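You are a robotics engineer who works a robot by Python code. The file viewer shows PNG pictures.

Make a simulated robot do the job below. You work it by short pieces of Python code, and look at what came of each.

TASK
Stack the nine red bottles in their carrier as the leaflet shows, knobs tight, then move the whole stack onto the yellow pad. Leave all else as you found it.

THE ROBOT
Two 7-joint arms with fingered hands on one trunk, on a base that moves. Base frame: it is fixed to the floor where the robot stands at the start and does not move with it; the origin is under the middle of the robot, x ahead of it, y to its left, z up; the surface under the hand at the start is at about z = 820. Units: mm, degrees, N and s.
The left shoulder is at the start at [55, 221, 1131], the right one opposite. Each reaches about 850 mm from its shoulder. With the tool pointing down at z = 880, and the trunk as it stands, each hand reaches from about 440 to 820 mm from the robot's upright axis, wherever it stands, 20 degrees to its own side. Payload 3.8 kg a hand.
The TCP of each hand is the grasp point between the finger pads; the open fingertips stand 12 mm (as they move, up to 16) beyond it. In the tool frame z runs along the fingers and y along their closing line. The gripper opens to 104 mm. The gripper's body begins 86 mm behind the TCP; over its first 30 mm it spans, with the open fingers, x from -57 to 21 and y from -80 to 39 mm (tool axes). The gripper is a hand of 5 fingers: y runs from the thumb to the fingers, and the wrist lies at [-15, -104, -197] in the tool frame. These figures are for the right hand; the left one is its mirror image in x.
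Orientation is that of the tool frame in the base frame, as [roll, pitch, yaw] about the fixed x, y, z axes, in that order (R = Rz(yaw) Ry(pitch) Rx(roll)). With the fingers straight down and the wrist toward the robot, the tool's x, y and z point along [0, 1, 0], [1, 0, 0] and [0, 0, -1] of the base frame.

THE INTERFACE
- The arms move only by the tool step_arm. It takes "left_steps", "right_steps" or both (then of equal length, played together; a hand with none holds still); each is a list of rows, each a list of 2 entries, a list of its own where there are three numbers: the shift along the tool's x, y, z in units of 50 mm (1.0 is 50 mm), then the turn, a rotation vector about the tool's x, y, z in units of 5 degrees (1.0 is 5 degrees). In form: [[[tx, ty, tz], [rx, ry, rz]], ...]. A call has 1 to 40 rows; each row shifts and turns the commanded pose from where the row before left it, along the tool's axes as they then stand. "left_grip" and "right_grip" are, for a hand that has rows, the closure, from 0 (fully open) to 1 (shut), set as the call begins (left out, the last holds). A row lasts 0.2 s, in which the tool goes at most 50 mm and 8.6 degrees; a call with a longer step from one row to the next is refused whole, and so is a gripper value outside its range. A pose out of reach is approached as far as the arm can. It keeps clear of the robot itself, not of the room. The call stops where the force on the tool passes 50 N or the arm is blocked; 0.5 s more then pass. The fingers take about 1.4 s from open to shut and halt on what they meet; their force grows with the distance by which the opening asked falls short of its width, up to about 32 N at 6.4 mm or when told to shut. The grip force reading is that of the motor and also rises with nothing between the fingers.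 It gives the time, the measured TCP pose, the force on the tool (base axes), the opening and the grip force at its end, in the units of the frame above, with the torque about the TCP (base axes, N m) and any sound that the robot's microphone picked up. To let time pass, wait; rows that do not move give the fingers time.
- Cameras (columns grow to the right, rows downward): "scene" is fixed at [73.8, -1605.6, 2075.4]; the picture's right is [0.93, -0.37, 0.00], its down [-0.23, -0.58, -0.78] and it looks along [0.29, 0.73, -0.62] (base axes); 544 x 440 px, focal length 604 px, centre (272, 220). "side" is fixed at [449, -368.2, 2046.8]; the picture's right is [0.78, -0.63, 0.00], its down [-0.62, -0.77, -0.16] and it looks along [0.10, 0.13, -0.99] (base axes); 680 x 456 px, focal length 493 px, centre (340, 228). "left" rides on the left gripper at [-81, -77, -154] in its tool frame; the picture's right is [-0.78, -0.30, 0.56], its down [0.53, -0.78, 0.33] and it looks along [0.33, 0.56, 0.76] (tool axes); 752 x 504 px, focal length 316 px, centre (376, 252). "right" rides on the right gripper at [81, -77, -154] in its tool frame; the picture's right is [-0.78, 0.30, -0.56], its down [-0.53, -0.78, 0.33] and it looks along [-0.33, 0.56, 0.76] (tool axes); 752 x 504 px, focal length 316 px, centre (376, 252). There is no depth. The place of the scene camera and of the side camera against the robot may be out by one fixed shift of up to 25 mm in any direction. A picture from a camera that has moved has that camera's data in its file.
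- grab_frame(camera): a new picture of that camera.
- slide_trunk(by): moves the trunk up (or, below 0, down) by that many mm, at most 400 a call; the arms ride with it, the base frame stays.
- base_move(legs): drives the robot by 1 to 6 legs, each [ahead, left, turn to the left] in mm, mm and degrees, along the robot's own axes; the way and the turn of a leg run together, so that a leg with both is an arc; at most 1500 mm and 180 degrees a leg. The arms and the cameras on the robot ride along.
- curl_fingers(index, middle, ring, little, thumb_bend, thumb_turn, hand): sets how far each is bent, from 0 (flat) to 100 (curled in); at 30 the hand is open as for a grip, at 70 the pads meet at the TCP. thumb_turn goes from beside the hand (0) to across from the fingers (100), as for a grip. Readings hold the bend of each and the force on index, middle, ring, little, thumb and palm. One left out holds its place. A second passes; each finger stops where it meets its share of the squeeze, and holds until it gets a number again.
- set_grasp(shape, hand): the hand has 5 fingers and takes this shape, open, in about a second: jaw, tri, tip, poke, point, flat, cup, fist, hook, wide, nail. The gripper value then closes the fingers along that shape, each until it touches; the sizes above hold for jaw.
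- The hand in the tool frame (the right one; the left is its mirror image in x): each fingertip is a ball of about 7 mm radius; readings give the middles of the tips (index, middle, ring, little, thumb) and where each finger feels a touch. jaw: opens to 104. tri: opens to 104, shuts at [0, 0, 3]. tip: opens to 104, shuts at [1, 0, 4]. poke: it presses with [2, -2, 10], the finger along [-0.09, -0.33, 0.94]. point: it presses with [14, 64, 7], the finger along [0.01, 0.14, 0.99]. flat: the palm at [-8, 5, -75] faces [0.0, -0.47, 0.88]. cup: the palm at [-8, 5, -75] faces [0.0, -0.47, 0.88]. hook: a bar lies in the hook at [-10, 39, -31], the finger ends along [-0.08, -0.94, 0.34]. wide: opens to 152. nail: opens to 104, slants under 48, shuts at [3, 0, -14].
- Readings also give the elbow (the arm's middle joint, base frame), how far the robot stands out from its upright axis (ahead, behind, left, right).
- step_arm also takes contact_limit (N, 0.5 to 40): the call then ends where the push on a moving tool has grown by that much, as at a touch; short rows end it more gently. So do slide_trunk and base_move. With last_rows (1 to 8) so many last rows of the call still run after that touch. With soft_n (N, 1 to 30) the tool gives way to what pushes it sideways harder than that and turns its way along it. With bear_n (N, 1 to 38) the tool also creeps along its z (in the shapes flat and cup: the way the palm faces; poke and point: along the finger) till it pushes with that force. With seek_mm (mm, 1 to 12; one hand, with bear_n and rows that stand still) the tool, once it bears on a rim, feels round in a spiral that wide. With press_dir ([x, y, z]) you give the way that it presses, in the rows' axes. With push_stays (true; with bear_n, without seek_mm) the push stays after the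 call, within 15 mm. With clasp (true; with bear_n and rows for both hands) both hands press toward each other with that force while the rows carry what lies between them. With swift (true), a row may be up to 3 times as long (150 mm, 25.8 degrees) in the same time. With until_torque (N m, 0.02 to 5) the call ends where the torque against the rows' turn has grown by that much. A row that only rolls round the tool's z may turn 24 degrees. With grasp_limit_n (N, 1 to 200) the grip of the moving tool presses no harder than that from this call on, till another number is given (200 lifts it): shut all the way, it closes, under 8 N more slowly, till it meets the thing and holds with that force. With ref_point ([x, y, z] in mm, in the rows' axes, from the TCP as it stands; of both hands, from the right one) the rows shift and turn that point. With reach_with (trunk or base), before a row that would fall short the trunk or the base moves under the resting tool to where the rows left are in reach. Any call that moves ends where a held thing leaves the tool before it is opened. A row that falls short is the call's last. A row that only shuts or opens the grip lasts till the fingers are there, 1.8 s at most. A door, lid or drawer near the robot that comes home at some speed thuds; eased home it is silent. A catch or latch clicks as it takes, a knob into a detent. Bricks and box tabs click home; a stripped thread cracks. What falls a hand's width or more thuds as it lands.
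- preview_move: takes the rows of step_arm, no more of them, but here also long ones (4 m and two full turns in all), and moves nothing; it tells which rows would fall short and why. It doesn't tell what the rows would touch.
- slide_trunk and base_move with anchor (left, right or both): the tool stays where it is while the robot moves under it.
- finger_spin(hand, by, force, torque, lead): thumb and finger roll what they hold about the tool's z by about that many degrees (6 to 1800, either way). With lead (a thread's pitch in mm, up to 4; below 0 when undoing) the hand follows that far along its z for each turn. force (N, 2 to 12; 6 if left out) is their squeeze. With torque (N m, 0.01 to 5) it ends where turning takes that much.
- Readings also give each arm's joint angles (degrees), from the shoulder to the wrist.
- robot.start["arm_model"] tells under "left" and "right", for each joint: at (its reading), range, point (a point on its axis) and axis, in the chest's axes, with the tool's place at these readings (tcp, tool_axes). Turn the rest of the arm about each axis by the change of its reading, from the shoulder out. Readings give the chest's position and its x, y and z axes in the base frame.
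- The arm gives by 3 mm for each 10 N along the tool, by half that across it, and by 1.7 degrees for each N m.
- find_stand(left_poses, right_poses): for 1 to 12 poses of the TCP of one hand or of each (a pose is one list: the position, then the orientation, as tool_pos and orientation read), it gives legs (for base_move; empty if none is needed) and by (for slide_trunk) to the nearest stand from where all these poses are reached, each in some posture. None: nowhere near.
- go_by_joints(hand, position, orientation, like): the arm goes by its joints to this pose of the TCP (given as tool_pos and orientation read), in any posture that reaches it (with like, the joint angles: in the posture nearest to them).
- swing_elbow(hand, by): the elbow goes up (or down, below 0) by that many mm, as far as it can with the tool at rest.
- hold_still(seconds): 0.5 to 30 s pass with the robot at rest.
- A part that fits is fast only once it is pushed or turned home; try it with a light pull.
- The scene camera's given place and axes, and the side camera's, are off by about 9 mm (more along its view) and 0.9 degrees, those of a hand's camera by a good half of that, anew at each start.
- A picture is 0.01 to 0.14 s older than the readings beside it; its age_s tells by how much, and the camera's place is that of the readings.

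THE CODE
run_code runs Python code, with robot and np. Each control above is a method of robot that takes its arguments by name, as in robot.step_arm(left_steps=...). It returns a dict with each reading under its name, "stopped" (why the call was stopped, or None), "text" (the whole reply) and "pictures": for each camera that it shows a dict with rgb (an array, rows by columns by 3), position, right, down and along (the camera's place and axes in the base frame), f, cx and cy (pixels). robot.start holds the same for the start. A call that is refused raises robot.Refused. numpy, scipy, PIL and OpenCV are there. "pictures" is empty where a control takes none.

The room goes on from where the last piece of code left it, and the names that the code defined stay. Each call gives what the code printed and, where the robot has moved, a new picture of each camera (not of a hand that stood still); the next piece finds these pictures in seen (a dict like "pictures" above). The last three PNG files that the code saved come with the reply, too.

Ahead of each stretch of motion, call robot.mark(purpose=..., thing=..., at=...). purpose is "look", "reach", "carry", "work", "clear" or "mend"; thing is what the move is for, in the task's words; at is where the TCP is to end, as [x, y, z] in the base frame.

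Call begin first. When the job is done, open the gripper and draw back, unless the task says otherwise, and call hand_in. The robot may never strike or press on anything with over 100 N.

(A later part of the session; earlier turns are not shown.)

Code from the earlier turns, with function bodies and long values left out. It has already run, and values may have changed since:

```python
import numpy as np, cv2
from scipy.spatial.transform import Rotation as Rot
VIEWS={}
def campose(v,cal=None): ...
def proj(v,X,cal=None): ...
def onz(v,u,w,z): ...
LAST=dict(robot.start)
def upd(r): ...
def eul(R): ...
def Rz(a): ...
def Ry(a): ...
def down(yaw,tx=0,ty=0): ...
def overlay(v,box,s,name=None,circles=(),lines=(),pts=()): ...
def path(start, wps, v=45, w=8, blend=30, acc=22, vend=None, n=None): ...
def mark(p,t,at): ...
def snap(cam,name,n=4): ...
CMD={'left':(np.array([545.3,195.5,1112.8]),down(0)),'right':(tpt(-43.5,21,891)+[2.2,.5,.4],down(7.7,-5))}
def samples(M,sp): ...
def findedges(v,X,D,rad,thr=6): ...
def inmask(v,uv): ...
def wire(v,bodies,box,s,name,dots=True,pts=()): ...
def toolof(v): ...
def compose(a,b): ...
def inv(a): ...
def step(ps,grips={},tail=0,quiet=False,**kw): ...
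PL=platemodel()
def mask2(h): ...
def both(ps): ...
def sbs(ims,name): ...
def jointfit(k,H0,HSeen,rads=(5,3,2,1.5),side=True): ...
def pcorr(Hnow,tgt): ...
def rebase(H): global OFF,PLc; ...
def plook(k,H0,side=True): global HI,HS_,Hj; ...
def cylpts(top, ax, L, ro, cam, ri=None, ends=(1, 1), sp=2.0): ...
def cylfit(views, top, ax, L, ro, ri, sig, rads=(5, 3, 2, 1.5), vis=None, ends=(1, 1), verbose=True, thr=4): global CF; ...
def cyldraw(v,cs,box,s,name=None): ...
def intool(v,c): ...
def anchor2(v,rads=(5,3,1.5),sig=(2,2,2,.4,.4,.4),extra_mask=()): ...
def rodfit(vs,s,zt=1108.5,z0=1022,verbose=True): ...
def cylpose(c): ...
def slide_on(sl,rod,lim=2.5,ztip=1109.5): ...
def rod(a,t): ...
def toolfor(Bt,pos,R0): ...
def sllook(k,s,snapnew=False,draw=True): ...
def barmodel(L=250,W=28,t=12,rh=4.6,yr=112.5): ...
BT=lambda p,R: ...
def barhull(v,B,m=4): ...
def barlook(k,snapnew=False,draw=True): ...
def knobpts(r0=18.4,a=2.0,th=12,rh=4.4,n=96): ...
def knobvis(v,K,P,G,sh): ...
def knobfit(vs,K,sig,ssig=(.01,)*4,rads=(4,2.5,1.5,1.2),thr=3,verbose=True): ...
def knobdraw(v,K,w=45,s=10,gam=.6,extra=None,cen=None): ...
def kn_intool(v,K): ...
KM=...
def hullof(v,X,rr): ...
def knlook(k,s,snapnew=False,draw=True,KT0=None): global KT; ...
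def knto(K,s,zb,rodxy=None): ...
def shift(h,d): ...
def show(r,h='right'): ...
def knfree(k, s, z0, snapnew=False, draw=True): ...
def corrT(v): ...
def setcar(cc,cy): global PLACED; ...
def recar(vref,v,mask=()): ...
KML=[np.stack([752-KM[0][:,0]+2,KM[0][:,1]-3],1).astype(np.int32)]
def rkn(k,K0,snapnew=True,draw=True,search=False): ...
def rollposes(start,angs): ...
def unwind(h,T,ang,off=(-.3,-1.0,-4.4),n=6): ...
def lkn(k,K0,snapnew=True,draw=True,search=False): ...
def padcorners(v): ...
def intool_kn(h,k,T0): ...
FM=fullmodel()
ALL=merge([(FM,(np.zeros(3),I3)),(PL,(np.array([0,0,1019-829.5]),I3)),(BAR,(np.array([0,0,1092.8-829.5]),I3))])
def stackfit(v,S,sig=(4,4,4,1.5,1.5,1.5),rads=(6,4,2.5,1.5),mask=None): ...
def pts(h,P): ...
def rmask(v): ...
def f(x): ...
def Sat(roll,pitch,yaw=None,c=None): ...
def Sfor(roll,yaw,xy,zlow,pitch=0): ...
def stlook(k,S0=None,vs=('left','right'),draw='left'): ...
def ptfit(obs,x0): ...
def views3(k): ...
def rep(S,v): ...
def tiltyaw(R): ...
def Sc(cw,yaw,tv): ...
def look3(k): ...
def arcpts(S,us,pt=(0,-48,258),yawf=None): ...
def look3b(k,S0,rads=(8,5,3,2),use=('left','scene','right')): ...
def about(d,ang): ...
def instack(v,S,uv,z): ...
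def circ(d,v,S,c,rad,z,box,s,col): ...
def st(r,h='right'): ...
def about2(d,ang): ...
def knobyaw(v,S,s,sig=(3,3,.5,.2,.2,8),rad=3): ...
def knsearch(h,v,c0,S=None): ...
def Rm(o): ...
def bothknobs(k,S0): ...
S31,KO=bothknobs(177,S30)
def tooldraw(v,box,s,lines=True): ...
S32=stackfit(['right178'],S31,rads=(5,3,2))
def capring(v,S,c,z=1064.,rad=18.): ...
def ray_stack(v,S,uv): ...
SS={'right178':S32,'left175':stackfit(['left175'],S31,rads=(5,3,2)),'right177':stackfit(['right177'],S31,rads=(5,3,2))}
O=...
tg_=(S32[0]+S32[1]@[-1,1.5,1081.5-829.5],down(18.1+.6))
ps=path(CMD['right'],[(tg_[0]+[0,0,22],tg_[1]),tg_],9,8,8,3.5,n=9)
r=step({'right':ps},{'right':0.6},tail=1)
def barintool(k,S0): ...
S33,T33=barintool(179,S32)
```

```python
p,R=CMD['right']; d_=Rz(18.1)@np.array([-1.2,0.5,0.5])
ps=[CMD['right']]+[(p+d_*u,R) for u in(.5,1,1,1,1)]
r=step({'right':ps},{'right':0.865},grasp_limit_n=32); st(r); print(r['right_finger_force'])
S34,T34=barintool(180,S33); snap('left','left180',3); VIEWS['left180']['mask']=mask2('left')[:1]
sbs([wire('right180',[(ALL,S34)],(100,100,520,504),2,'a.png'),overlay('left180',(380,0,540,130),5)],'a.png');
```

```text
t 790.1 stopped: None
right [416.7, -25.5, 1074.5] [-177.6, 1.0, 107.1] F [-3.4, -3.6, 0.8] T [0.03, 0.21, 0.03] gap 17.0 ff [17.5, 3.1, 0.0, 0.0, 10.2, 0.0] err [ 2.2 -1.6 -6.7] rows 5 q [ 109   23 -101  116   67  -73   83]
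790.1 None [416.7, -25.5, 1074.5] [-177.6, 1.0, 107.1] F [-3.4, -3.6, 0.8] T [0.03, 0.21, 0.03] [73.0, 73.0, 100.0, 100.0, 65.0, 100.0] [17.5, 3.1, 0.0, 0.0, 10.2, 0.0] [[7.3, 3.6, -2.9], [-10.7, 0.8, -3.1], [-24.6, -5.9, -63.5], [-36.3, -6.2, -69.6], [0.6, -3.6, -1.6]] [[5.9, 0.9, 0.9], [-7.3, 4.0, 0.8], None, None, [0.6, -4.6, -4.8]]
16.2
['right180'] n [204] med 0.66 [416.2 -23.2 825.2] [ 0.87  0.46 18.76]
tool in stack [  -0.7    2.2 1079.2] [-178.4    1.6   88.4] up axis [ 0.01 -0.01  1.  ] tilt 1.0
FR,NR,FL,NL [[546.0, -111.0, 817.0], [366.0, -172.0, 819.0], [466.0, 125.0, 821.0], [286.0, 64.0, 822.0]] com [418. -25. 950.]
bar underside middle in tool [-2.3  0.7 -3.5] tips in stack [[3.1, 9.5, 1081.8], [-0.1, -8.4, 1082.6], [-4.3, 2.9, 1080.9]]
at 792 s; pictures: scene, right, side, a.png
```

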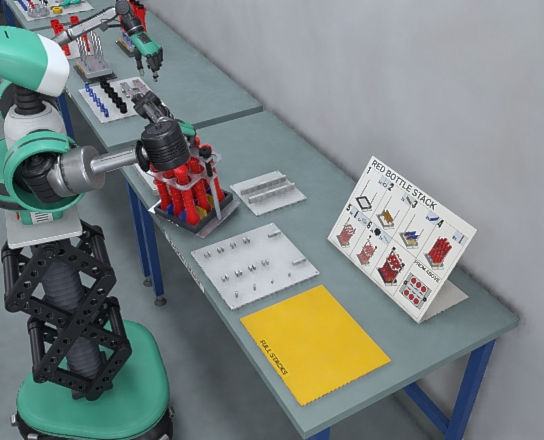

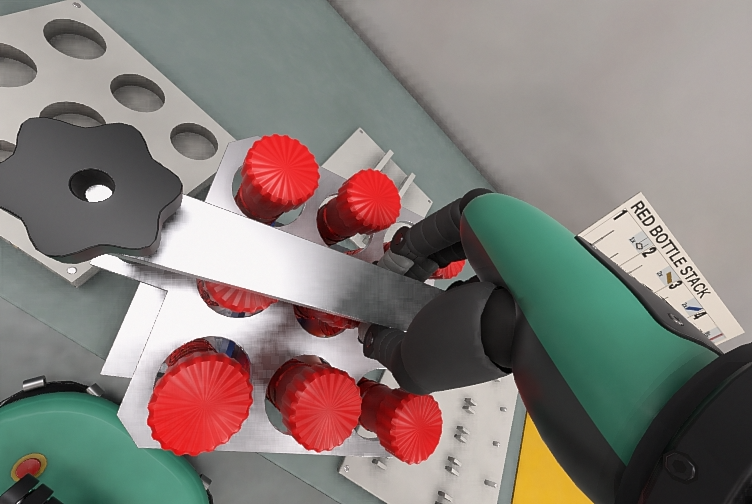

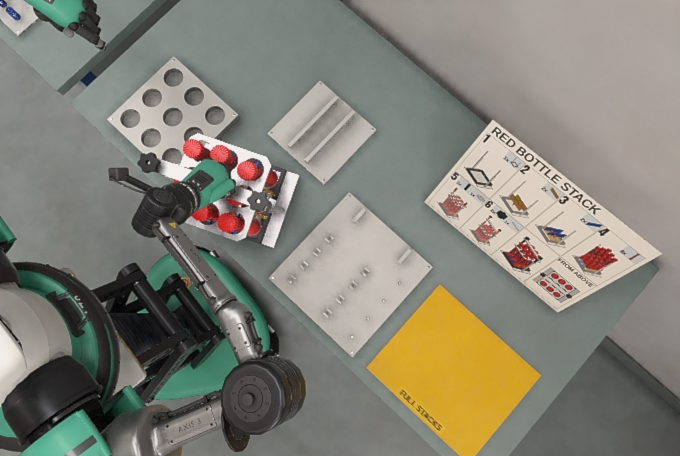

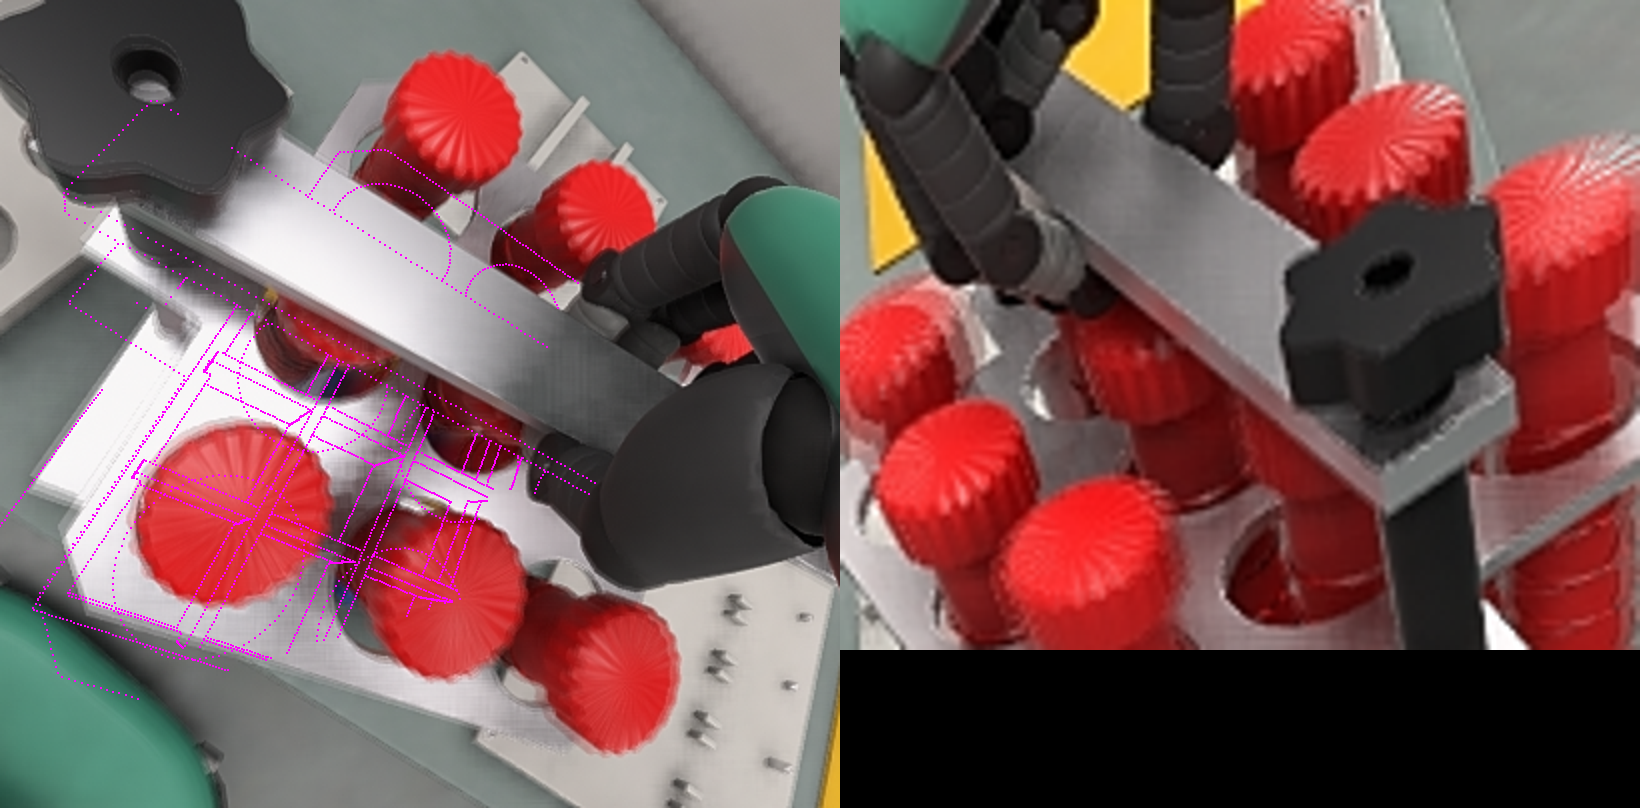

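```python
views3(181); snap('side','side181',1)
sbs([overlay('left181',(330,0,660,280),3),overlay('side181',(130,110,320,280),4)],'a.png')
overlay('scene181',(130,100,270,260),6).save('c.png')
```

```text
at 797 s; pictures: b.png, a.png, c.png
```

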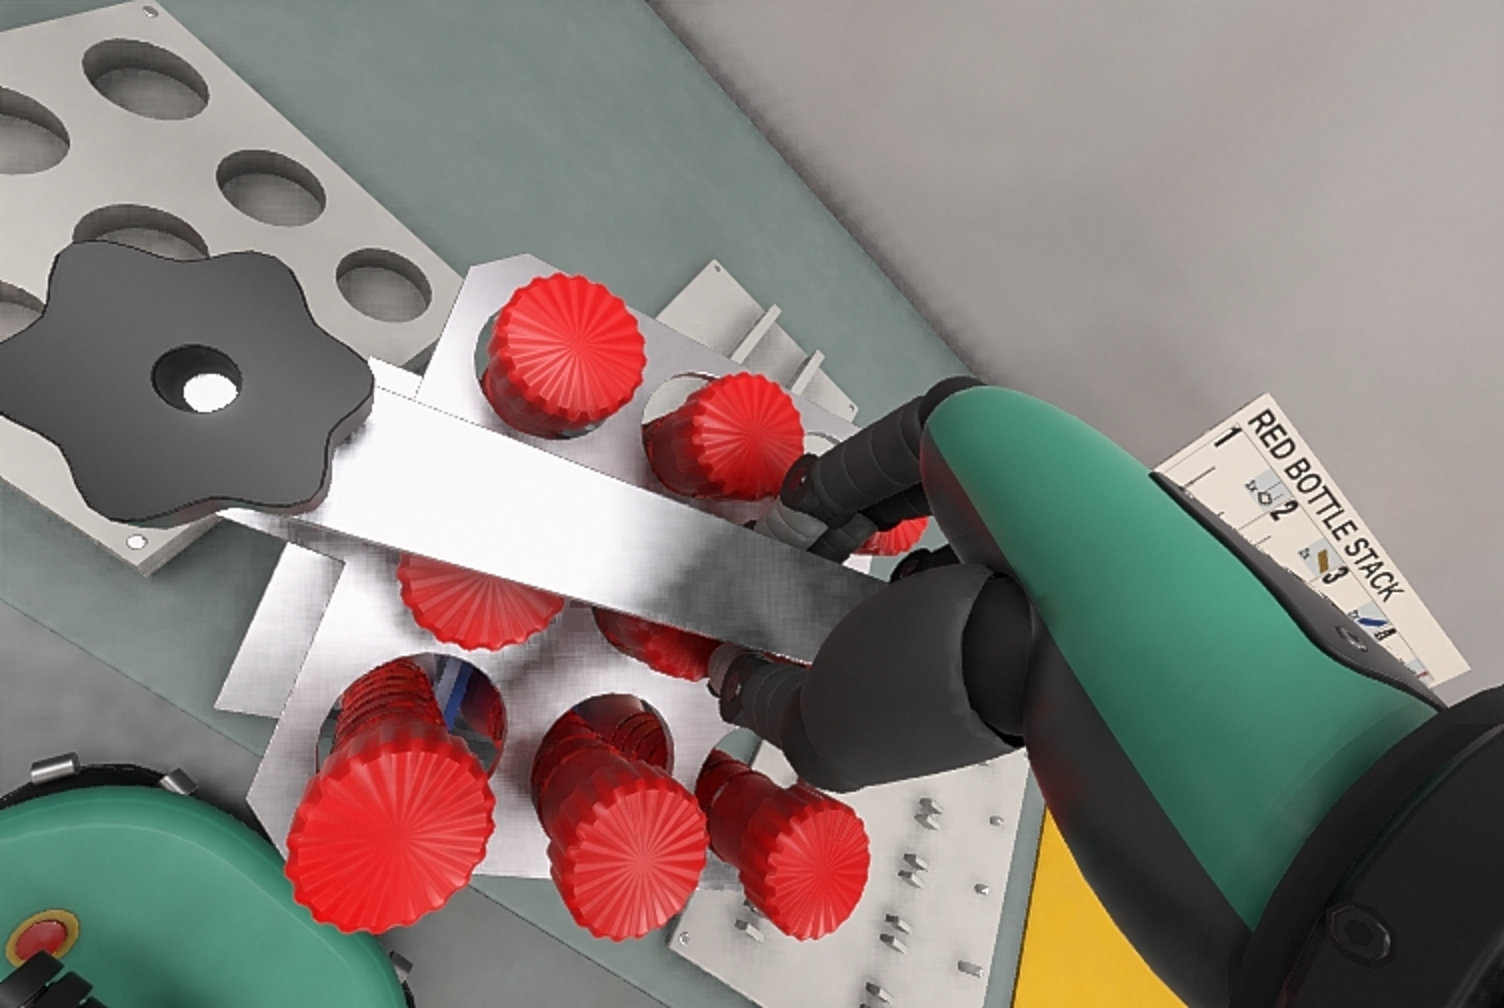

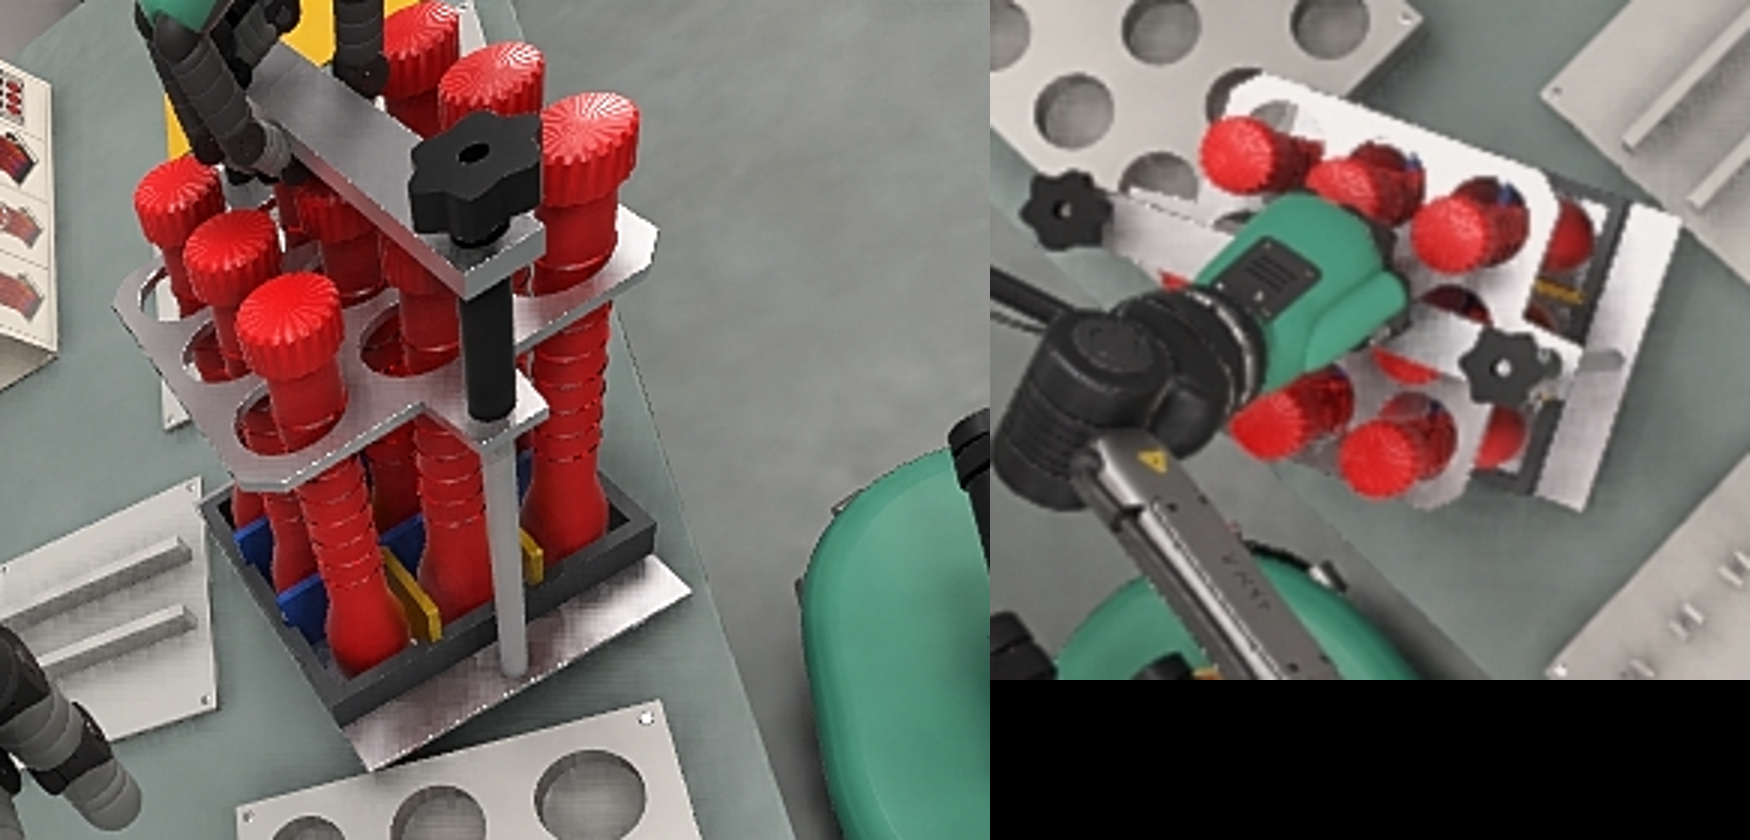

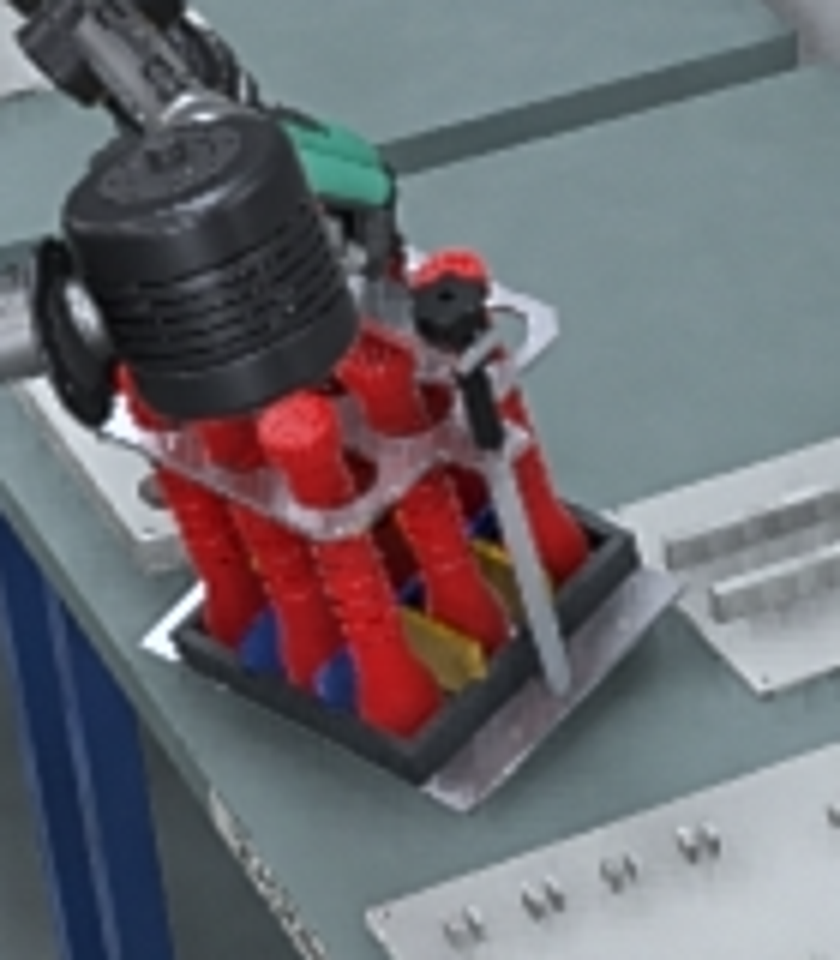

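```python
VIEWS['left181']['mask']=mask2('left')[:1]; VIEWS['scene181']['mask']=[]; VIEWS['right181']['mask']=mask2('right')[:1]+KM
obs=[('left181',(330+375/3,770/3),(95,124.5,0)),('left181',(330+690/3,592/3),(-95,124.5,0)),('left181',(330+474/3,152/3),(0,112.5,288)),
('scene181',(130+470/6,100+808/6),(-95,-124.5,0)),('scene181',(130+685/6,100+585/6),(95,-124.5,0)),('scene181',(130+445/6,100+297/6),(0,-112.5,288)),('right181',(197/2,378/2),(0,112.5,288))]
S=ptfit(obs,[450,-10,850,0,-15,30])
S35=stackfit(['left181','scene181','right181'],S,rads=(5,3,2)); C,T35=rep(S35,'right181')
B=compose(inv(toolof('right181')),(S35[0]+S35[1]@[0,0,258.3],S35[1])); print('bar centre in tool',B[0].round(1),np.round(eul(B[1]),1),'bar',(S35[0]+S35[1]@[0,0,258.3]).round(1))
r=upd(robot.hold_still(seconds=0.5)); st(r)
snap('left','left182',1); snap('right','right182',1)
sbs([wire('left181',[(ALL,S35)],(330,0,660,280),3,'a.png'),wire('left182',[(ALL,S35)],(330,0,660,280),3,'a.png')],'a.png');
```

```text
[465.7  17.  848.4  -0.4 -13.   30.8] 1.7
['left181', 'scene181', 'right181'] n [840, 738, 380] med 0.61 [466.  18. 847.] [  0.06 -13.17  30.45]
tool in stack [  -8.1  -11.  1070.8] [-165.5    3.9   77.3] up axis [-0.2  -0.12  0.97] tilt 13.2
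FR,NR,FL,NL [[610.0, -42.0, 863.0], [450.0, -136.0, 820.0], [484.0, 173.0, 863.0], [324.0, 79.0, 820.0]] com [441.   3. 969.]
bar centre in tool [ 11.3   0.8 -18.6] [-179.4   14.9   76.9] bar [ 415.3  -12.  1098.5]
799.9 None [418.4, -24.1, 1080.3] [-178.8, 0.7, 107.1] F [-1.6, -1.9, 6.7] T [-0.07, 0.21, -0.02] [73.0, 66.0, 99.0, 100.0, 65.0, 100.0] [12.0, 0.0, 0.1, 0.0, 0.1, 0.0] [[7.2, 3.8, -2.4], [-8.5, 11.9, 4.0], [-24.5, -5.9, -61.0], [-38.1, -7.1, -66.9], [0.3, -12.6, 2.0]] [[7.0, 3.8, 2.9], None, None, None, None]
at 800 s; pictures: scene, right, side, a.png
```

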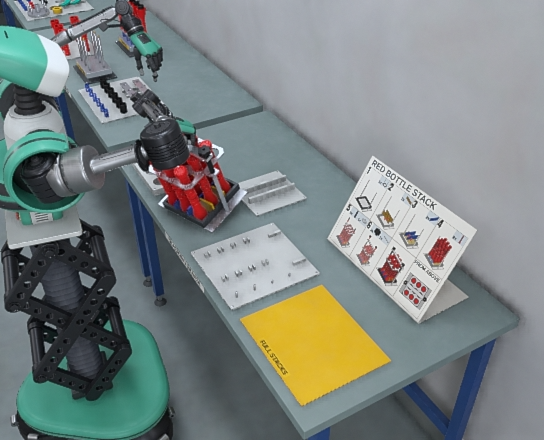

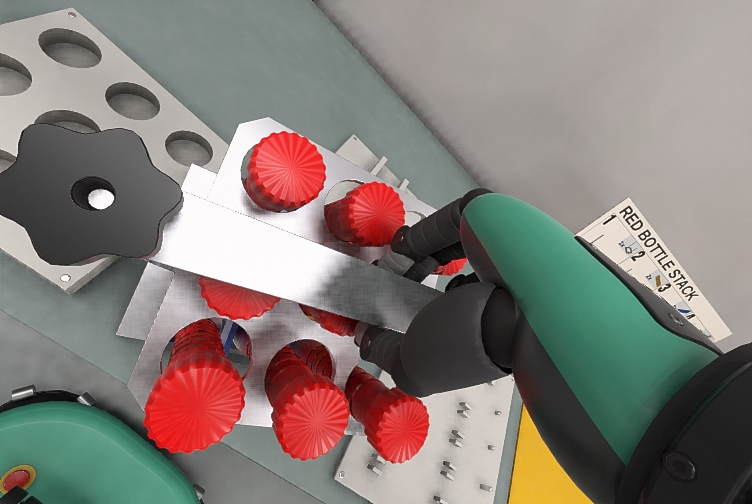

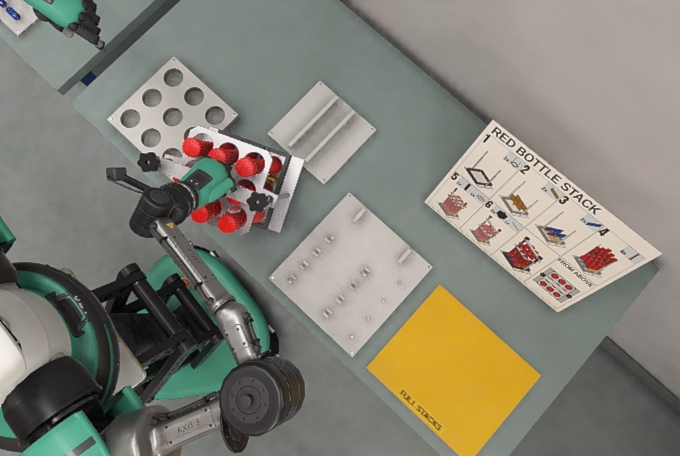

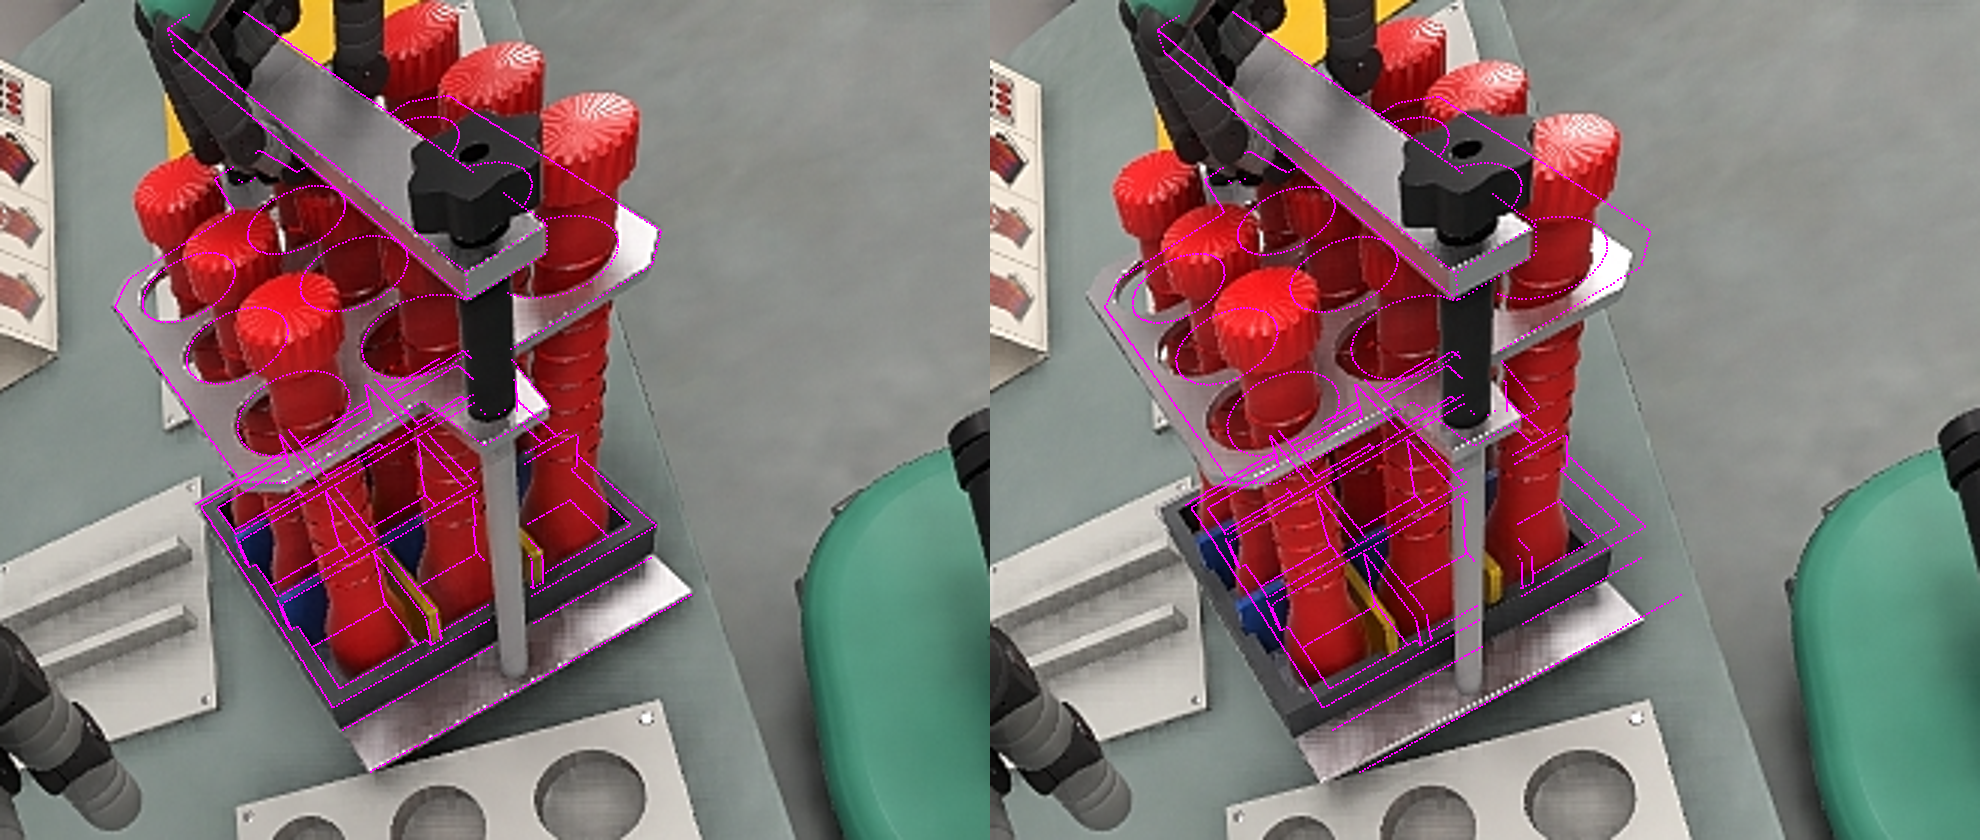

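```python
def quickfit(k,S0,tilts=(0,4,8,12),use=('left','right')):
    for c in use:
        snap(c,f'{c}{k}',1); VIEWS[f'{c}{k}']['mask']={'left':mask2('left')[:1],'right':mask2('right')[:1]+KM,'scene':[]}[c]
    vs=[f'{c}{k}' for c in use]; best=None; b=S0[0]+S0[1]@[0,0,258.3]
    PP,DP=samples(PL,3.); PC,DC=samples(FM,4)
    for t in tilts:
        R=S0[1]@Ry(-t); S=stackfit(vs[:1],(b-R@[0,0,258.3],R),rads=(7,4,2),sig=(6,6,6,3,3,3))
        X=S[0]+np.vstack([PP+[0,0,189.5],PC])@S[1].T; D=np.vstack([DP,DC])@S[1].T; ok=inmask(vs[0],proj(vs[0],X))
        e,n,g=findedges(vs[0],X[ok],D[ok],2); d=np.abs(((proj(vs[0],X[ok])-e)*n).sum(1)); sc=np.where(g,np.minimum(d,1.5),1.5).mean()
        if best is None or sc<best[0]: best=(sc,S)
    print('score',best[0]); return best[1]
S36=quickfit(183,S35,tilts=(5,9,13)); C,T36=rep(S36,'right183')
tilt=np.degrees(np.arccos(S36[1][2,2])); assert 12<tilt<33 and abs(min(C[1][2],C[3][2])-821)<7,(tilt,C)
piv=(C[1]+C[3])/2; ax=C[3]-C[1]; ax[2]=0; ax/=np.linalg.norm(ax); yaw=np.degrees(np.arctan2(-ax[0],ax[1])); fw=np.array([ax[1],-ax[0],0])
bar0=S36[0]+S36[1]@[0,-9,258.3]
def barat(t): return piv+Rot.from_rotvec(ax*np.radians(tilt-t)).apply(bar0-piv)
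wps=[(barat(tilt-1)+[0,0,-2]-fw*6,down(20))]+[(barat(t)+[0,0,-2]-fw*9,down(20+(yaw-20)*(tilt-t)/(tilt-6))) for t in np.linspace(tilt-4,6,4)]
print(np.round([w[0] for w in wps],1),yaw)
mark('mend','the whole stack: stand it upright again',wps[-1][0])
p,R=CMD['right']; ps=[CMD['right'],(p*.45+wps[0][0]*.55,down(19.3)),wps[0]]+path(wps[0],wps[1:],8,2.5,10,4)[1:]
r=step({'right':ps},{'right':0.70}); st(r)
Rn=Rot.from_rotvec(ax*np.radians(tilt-7)).as_matrix(); Sg=(piv+Rn@(S36[0]-piv),Rn@S36[1])
S37=quickfit(184,Sg,tilts=(-4,0,4)); C,T37=rep(S37,'right184')
sbs([wire('left183',[(ALL,S36)],(330,0,660,280),3,'a.png'),wire('left184',[(ALL,S37)],(330,0,660,280),3,'a.png')],'a.png');
```

```text
['left183'] n [861] med 0.3 [492.2  33.1 859. ] [ -0.11 -20.06  29.15]
['left183'] n [877] med 0.33 [492.5  33.3 859.1] [ -0.1  -20.15  29.13]
['left183'] n [809] med 0.65 [503.3  40.  859.5] [  0.89 -23.56  28.28]
score 1.0237177384149097
tool in stack [  -9.3  -14.8 1070.2] [-159.5    5.    79.2] up axis [-0.3  -0.17  0.94] tilt 20.1
FR,NR,FL,NL [[632.0, -31.0, 887.0], [476.0, -118.0, 822.0], [511.0, 186.0, 886.0], [355.0, 99.0, 821.0]] com [455.  12. 976.]
[[ 417.9  -18.  1099.7]
 [ 428.1  -12.3 1099.1]
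 [ 442.4   -4.4 1097.5]
 [ 456.6    3.5 1095. ]
 [ 470.6   11.3 1091.6]] 29.106334576849306
t 806.2 stopped: None
right [475.3, 9.3, 1086.9] [179.9, 0.0, 117.2] F [-2.3, -0.8, -1.4] T [0.1, -0.11, 0.01] gap 32.2 ff [0.1, 0.0, 0.1, 0.0, 0.5, 0.0] err [ 4.7 -2.  -4.7] rows 12 q [ 107   19 -100  103   69  -63   65]
806.2 None [475.3, 9.3, 1086.9] [179.9, 0.0, 117.2] F [-2.3, -0.8, -1.4] T [0.1, -0.11, 0.01] [58.0, 58.0, 95.0, 96.0, 56.0, 100.0] [0.1, 0.0, 0.1, 0.0, 0.5, 0.0] [[8.3, 22.6, 4.0], [-9.2, 22.4, 4.1], [-24.6, -8.3, -54.9], [-37.5, -8.3, -61.5], [0.9, -27.9, 3.6]] [None, None, None, None, [0.2, -26.6, -3.2]]
['left184'] n [611] med 0.61 [484.4  24.1 840.9] [-1.21 -4.38 26.99]
['left184'] n [718] med 0.72 [498.2  33.7 847. ] [-2.11 -7.02 28.69]
['left184'] n [670] med 0.67 [515.5  31.6 830.2] [-0.77 -9.87 28.78]
score 1.0889781056047154
tool in stack [  -1.6  -18.9 1071.6] [-173.1   -1.9   88.7] up axis [-0.12 -0.03  0.99] tilt 7.3
FR,NR,FL,NL [[641.0, -30.0, 858.0], [475.0, -121.0, 834.0], [522.0, 188.0, 849.0], [357.0, 98.0, 825.0]] com [483.  30. 971.]
at 807 s; pictures: scene, right, side, a.png
```

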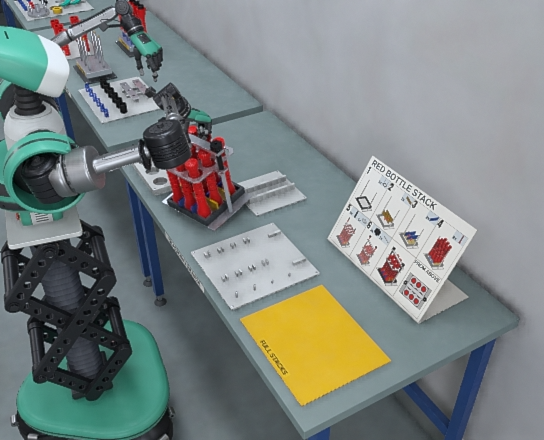

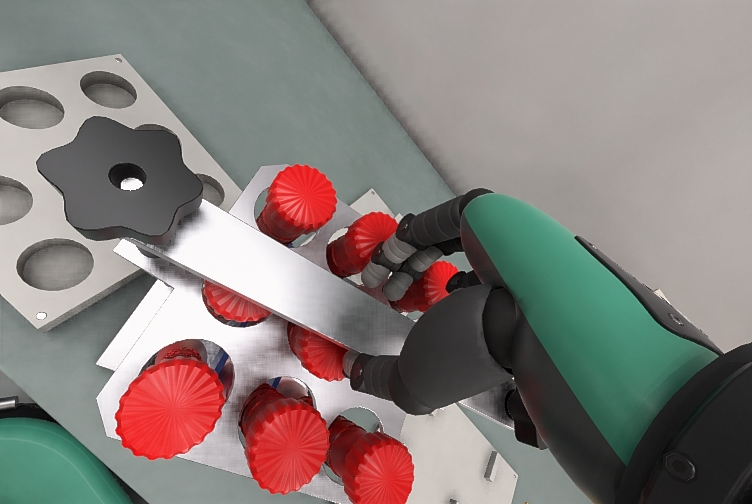

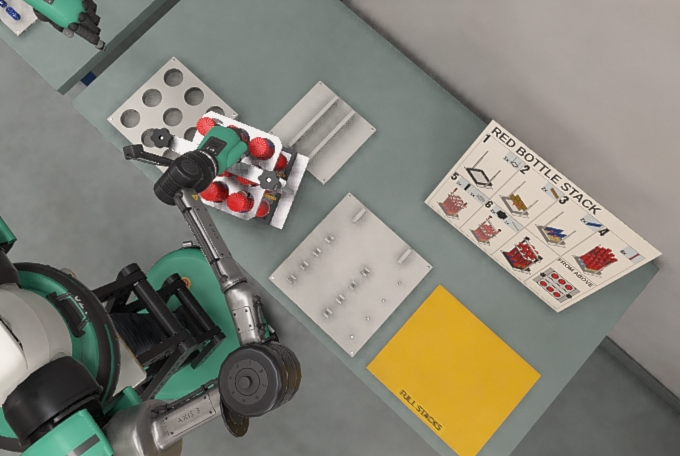

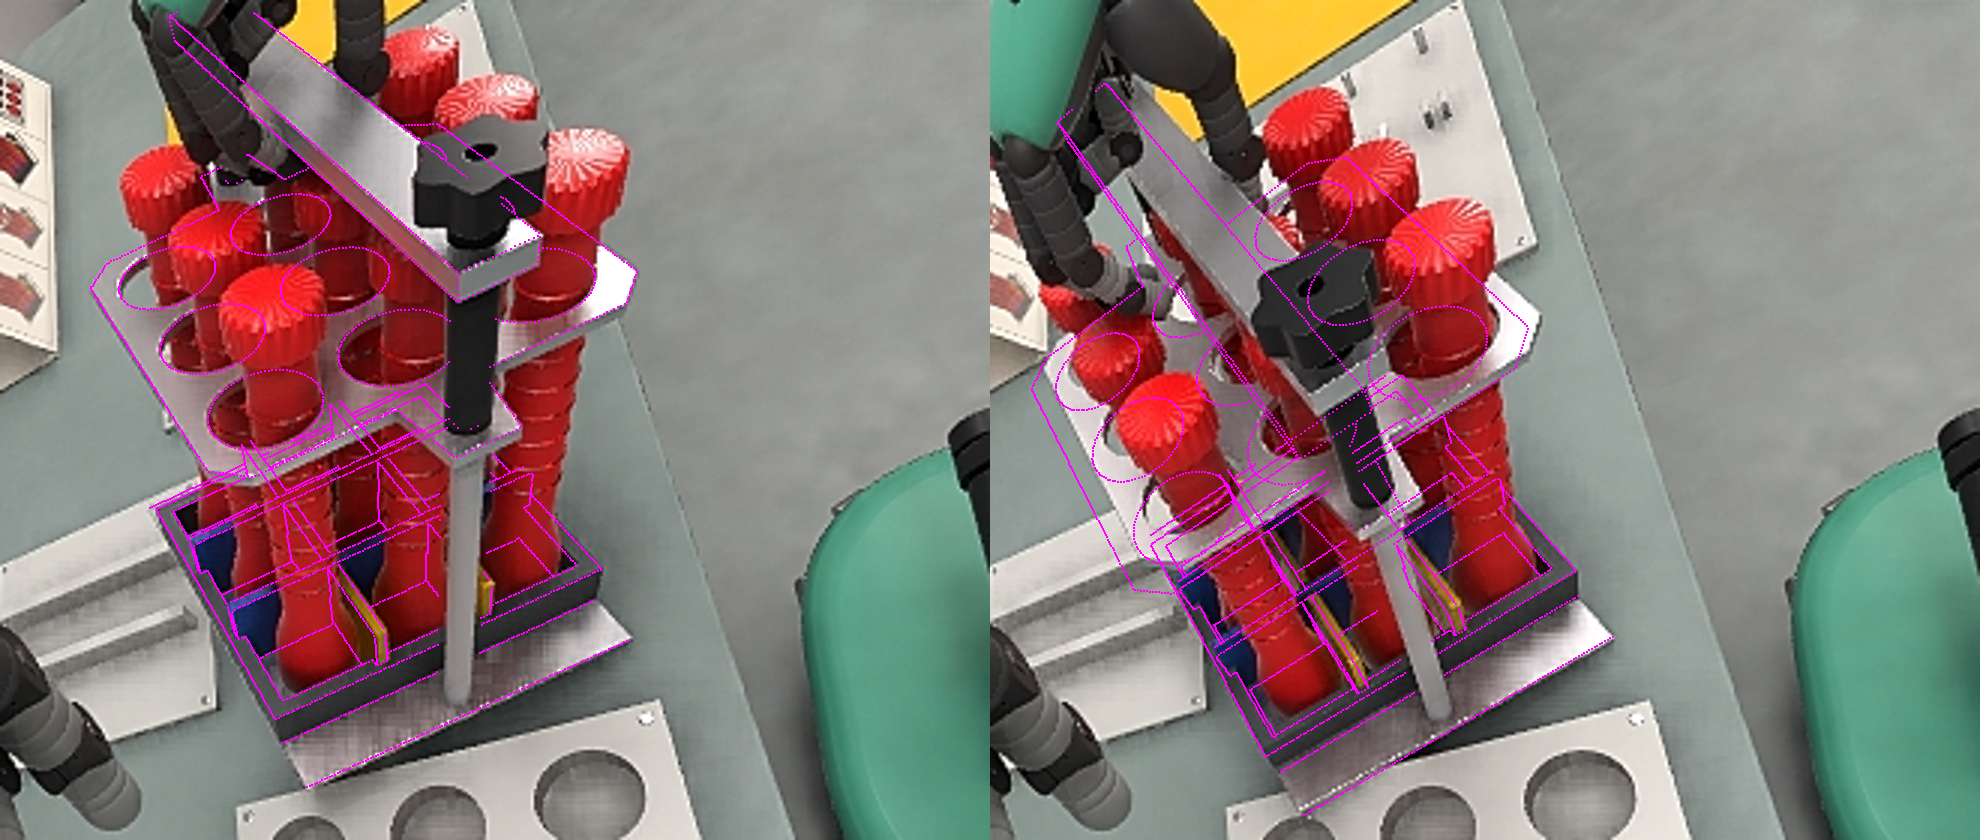

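```python
for c in('side','left','right','scene'): snap(c,f'{c}185',2)
VIEWS['left185']['mask']=mask2('left')[:1]; VIEWS['scene185']['mask']=[]; VIEWS['right185']['mask']=mask2('right')[:1]+KM; VIEWS['side185']['mask']=[]
print(np.abs(VIEWS['left185']['rgb'].astype(float)-VIEWS['left184']['rgb']).mean())
obs=[('left185',(330+(1302-990)/3,812/3),(95,124.5,0)),('left185',(330+(1613-990)/3,637/3),(-95,124.5,0)),('left185',(330+(1312-990)/3,287/3),(0,112.5,288)),('right185',(128,176),(0,112.5,288)),('right185',(98,364),(-95,124.5,0))]
S=ptfit(obs,[490,30,840,0,-9,29])
S37=stackfit(['left185','scene185','right185'],S,rads=(5,3,2)); C,T37=rep(S37,'right185')
S37r=stackfit(['right185'],S37,rads=(5,3,2)); rep(S37r,'right185')
B=compose(inv(toolof('right185')),(S37r[0]+S37r[1]@[0,0,258.3],S37r[1])); print('bar centre in tool',B[0].round(1),np.round(eul(B[1]),1))
sbs([wire('left185',[(ALL,S37)],(330,0,660,300),3,'a.png'),overlay('scene185',(130,100,290,260),5)],'a.png'); wire('right185',[(ALL,S37r)],(0,0,752,504),2,'b.png');
```

```text
5.043146846504559
[499.6  33.1 844.4  -0.3  -9.9  29.7] 0.7
['left185', 'scene185', 'right185'] n [971, 685, 361] med 0.47 [499.7  27.  843.4] [-0.55 -9.33 28.19]
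tool in stack [  10.1   -5.3 1075.8] [-171.    -0.4   89.2] up axis [-0.15 -0.07  0.99] tilt 9.3
FR,NR,FL,NL [[642.0, -38.0, 855.0], [477.0, -127.0, 824.0], [525.0, 181.0, 852.0], [359.0, 93.0, 821.0]] com [481.  18. 967.]
['right185'] n [358] med 0.17 [496.8  25.7 843.2] [-0.44 -8.66 28.12]
tool in stack [  10.4   -5.1 1075.6] [-171.6   -0.3   89.3] up axis [-0.14 -0.06  0.99] tilt 8.7
FR,NR,FL,NL [[639.0, -40.0, 853.0], [473.0, -128.0, 824.0], [522.0, 180.0, 851.0], [356.0, 92.0, 823.0]] com [480.  18. 967.]
bar centre in tool [  5.  -12.1 -10.5] [179.6   8.4  89.3]
at 811 s; pictures: a.png, b.png
```

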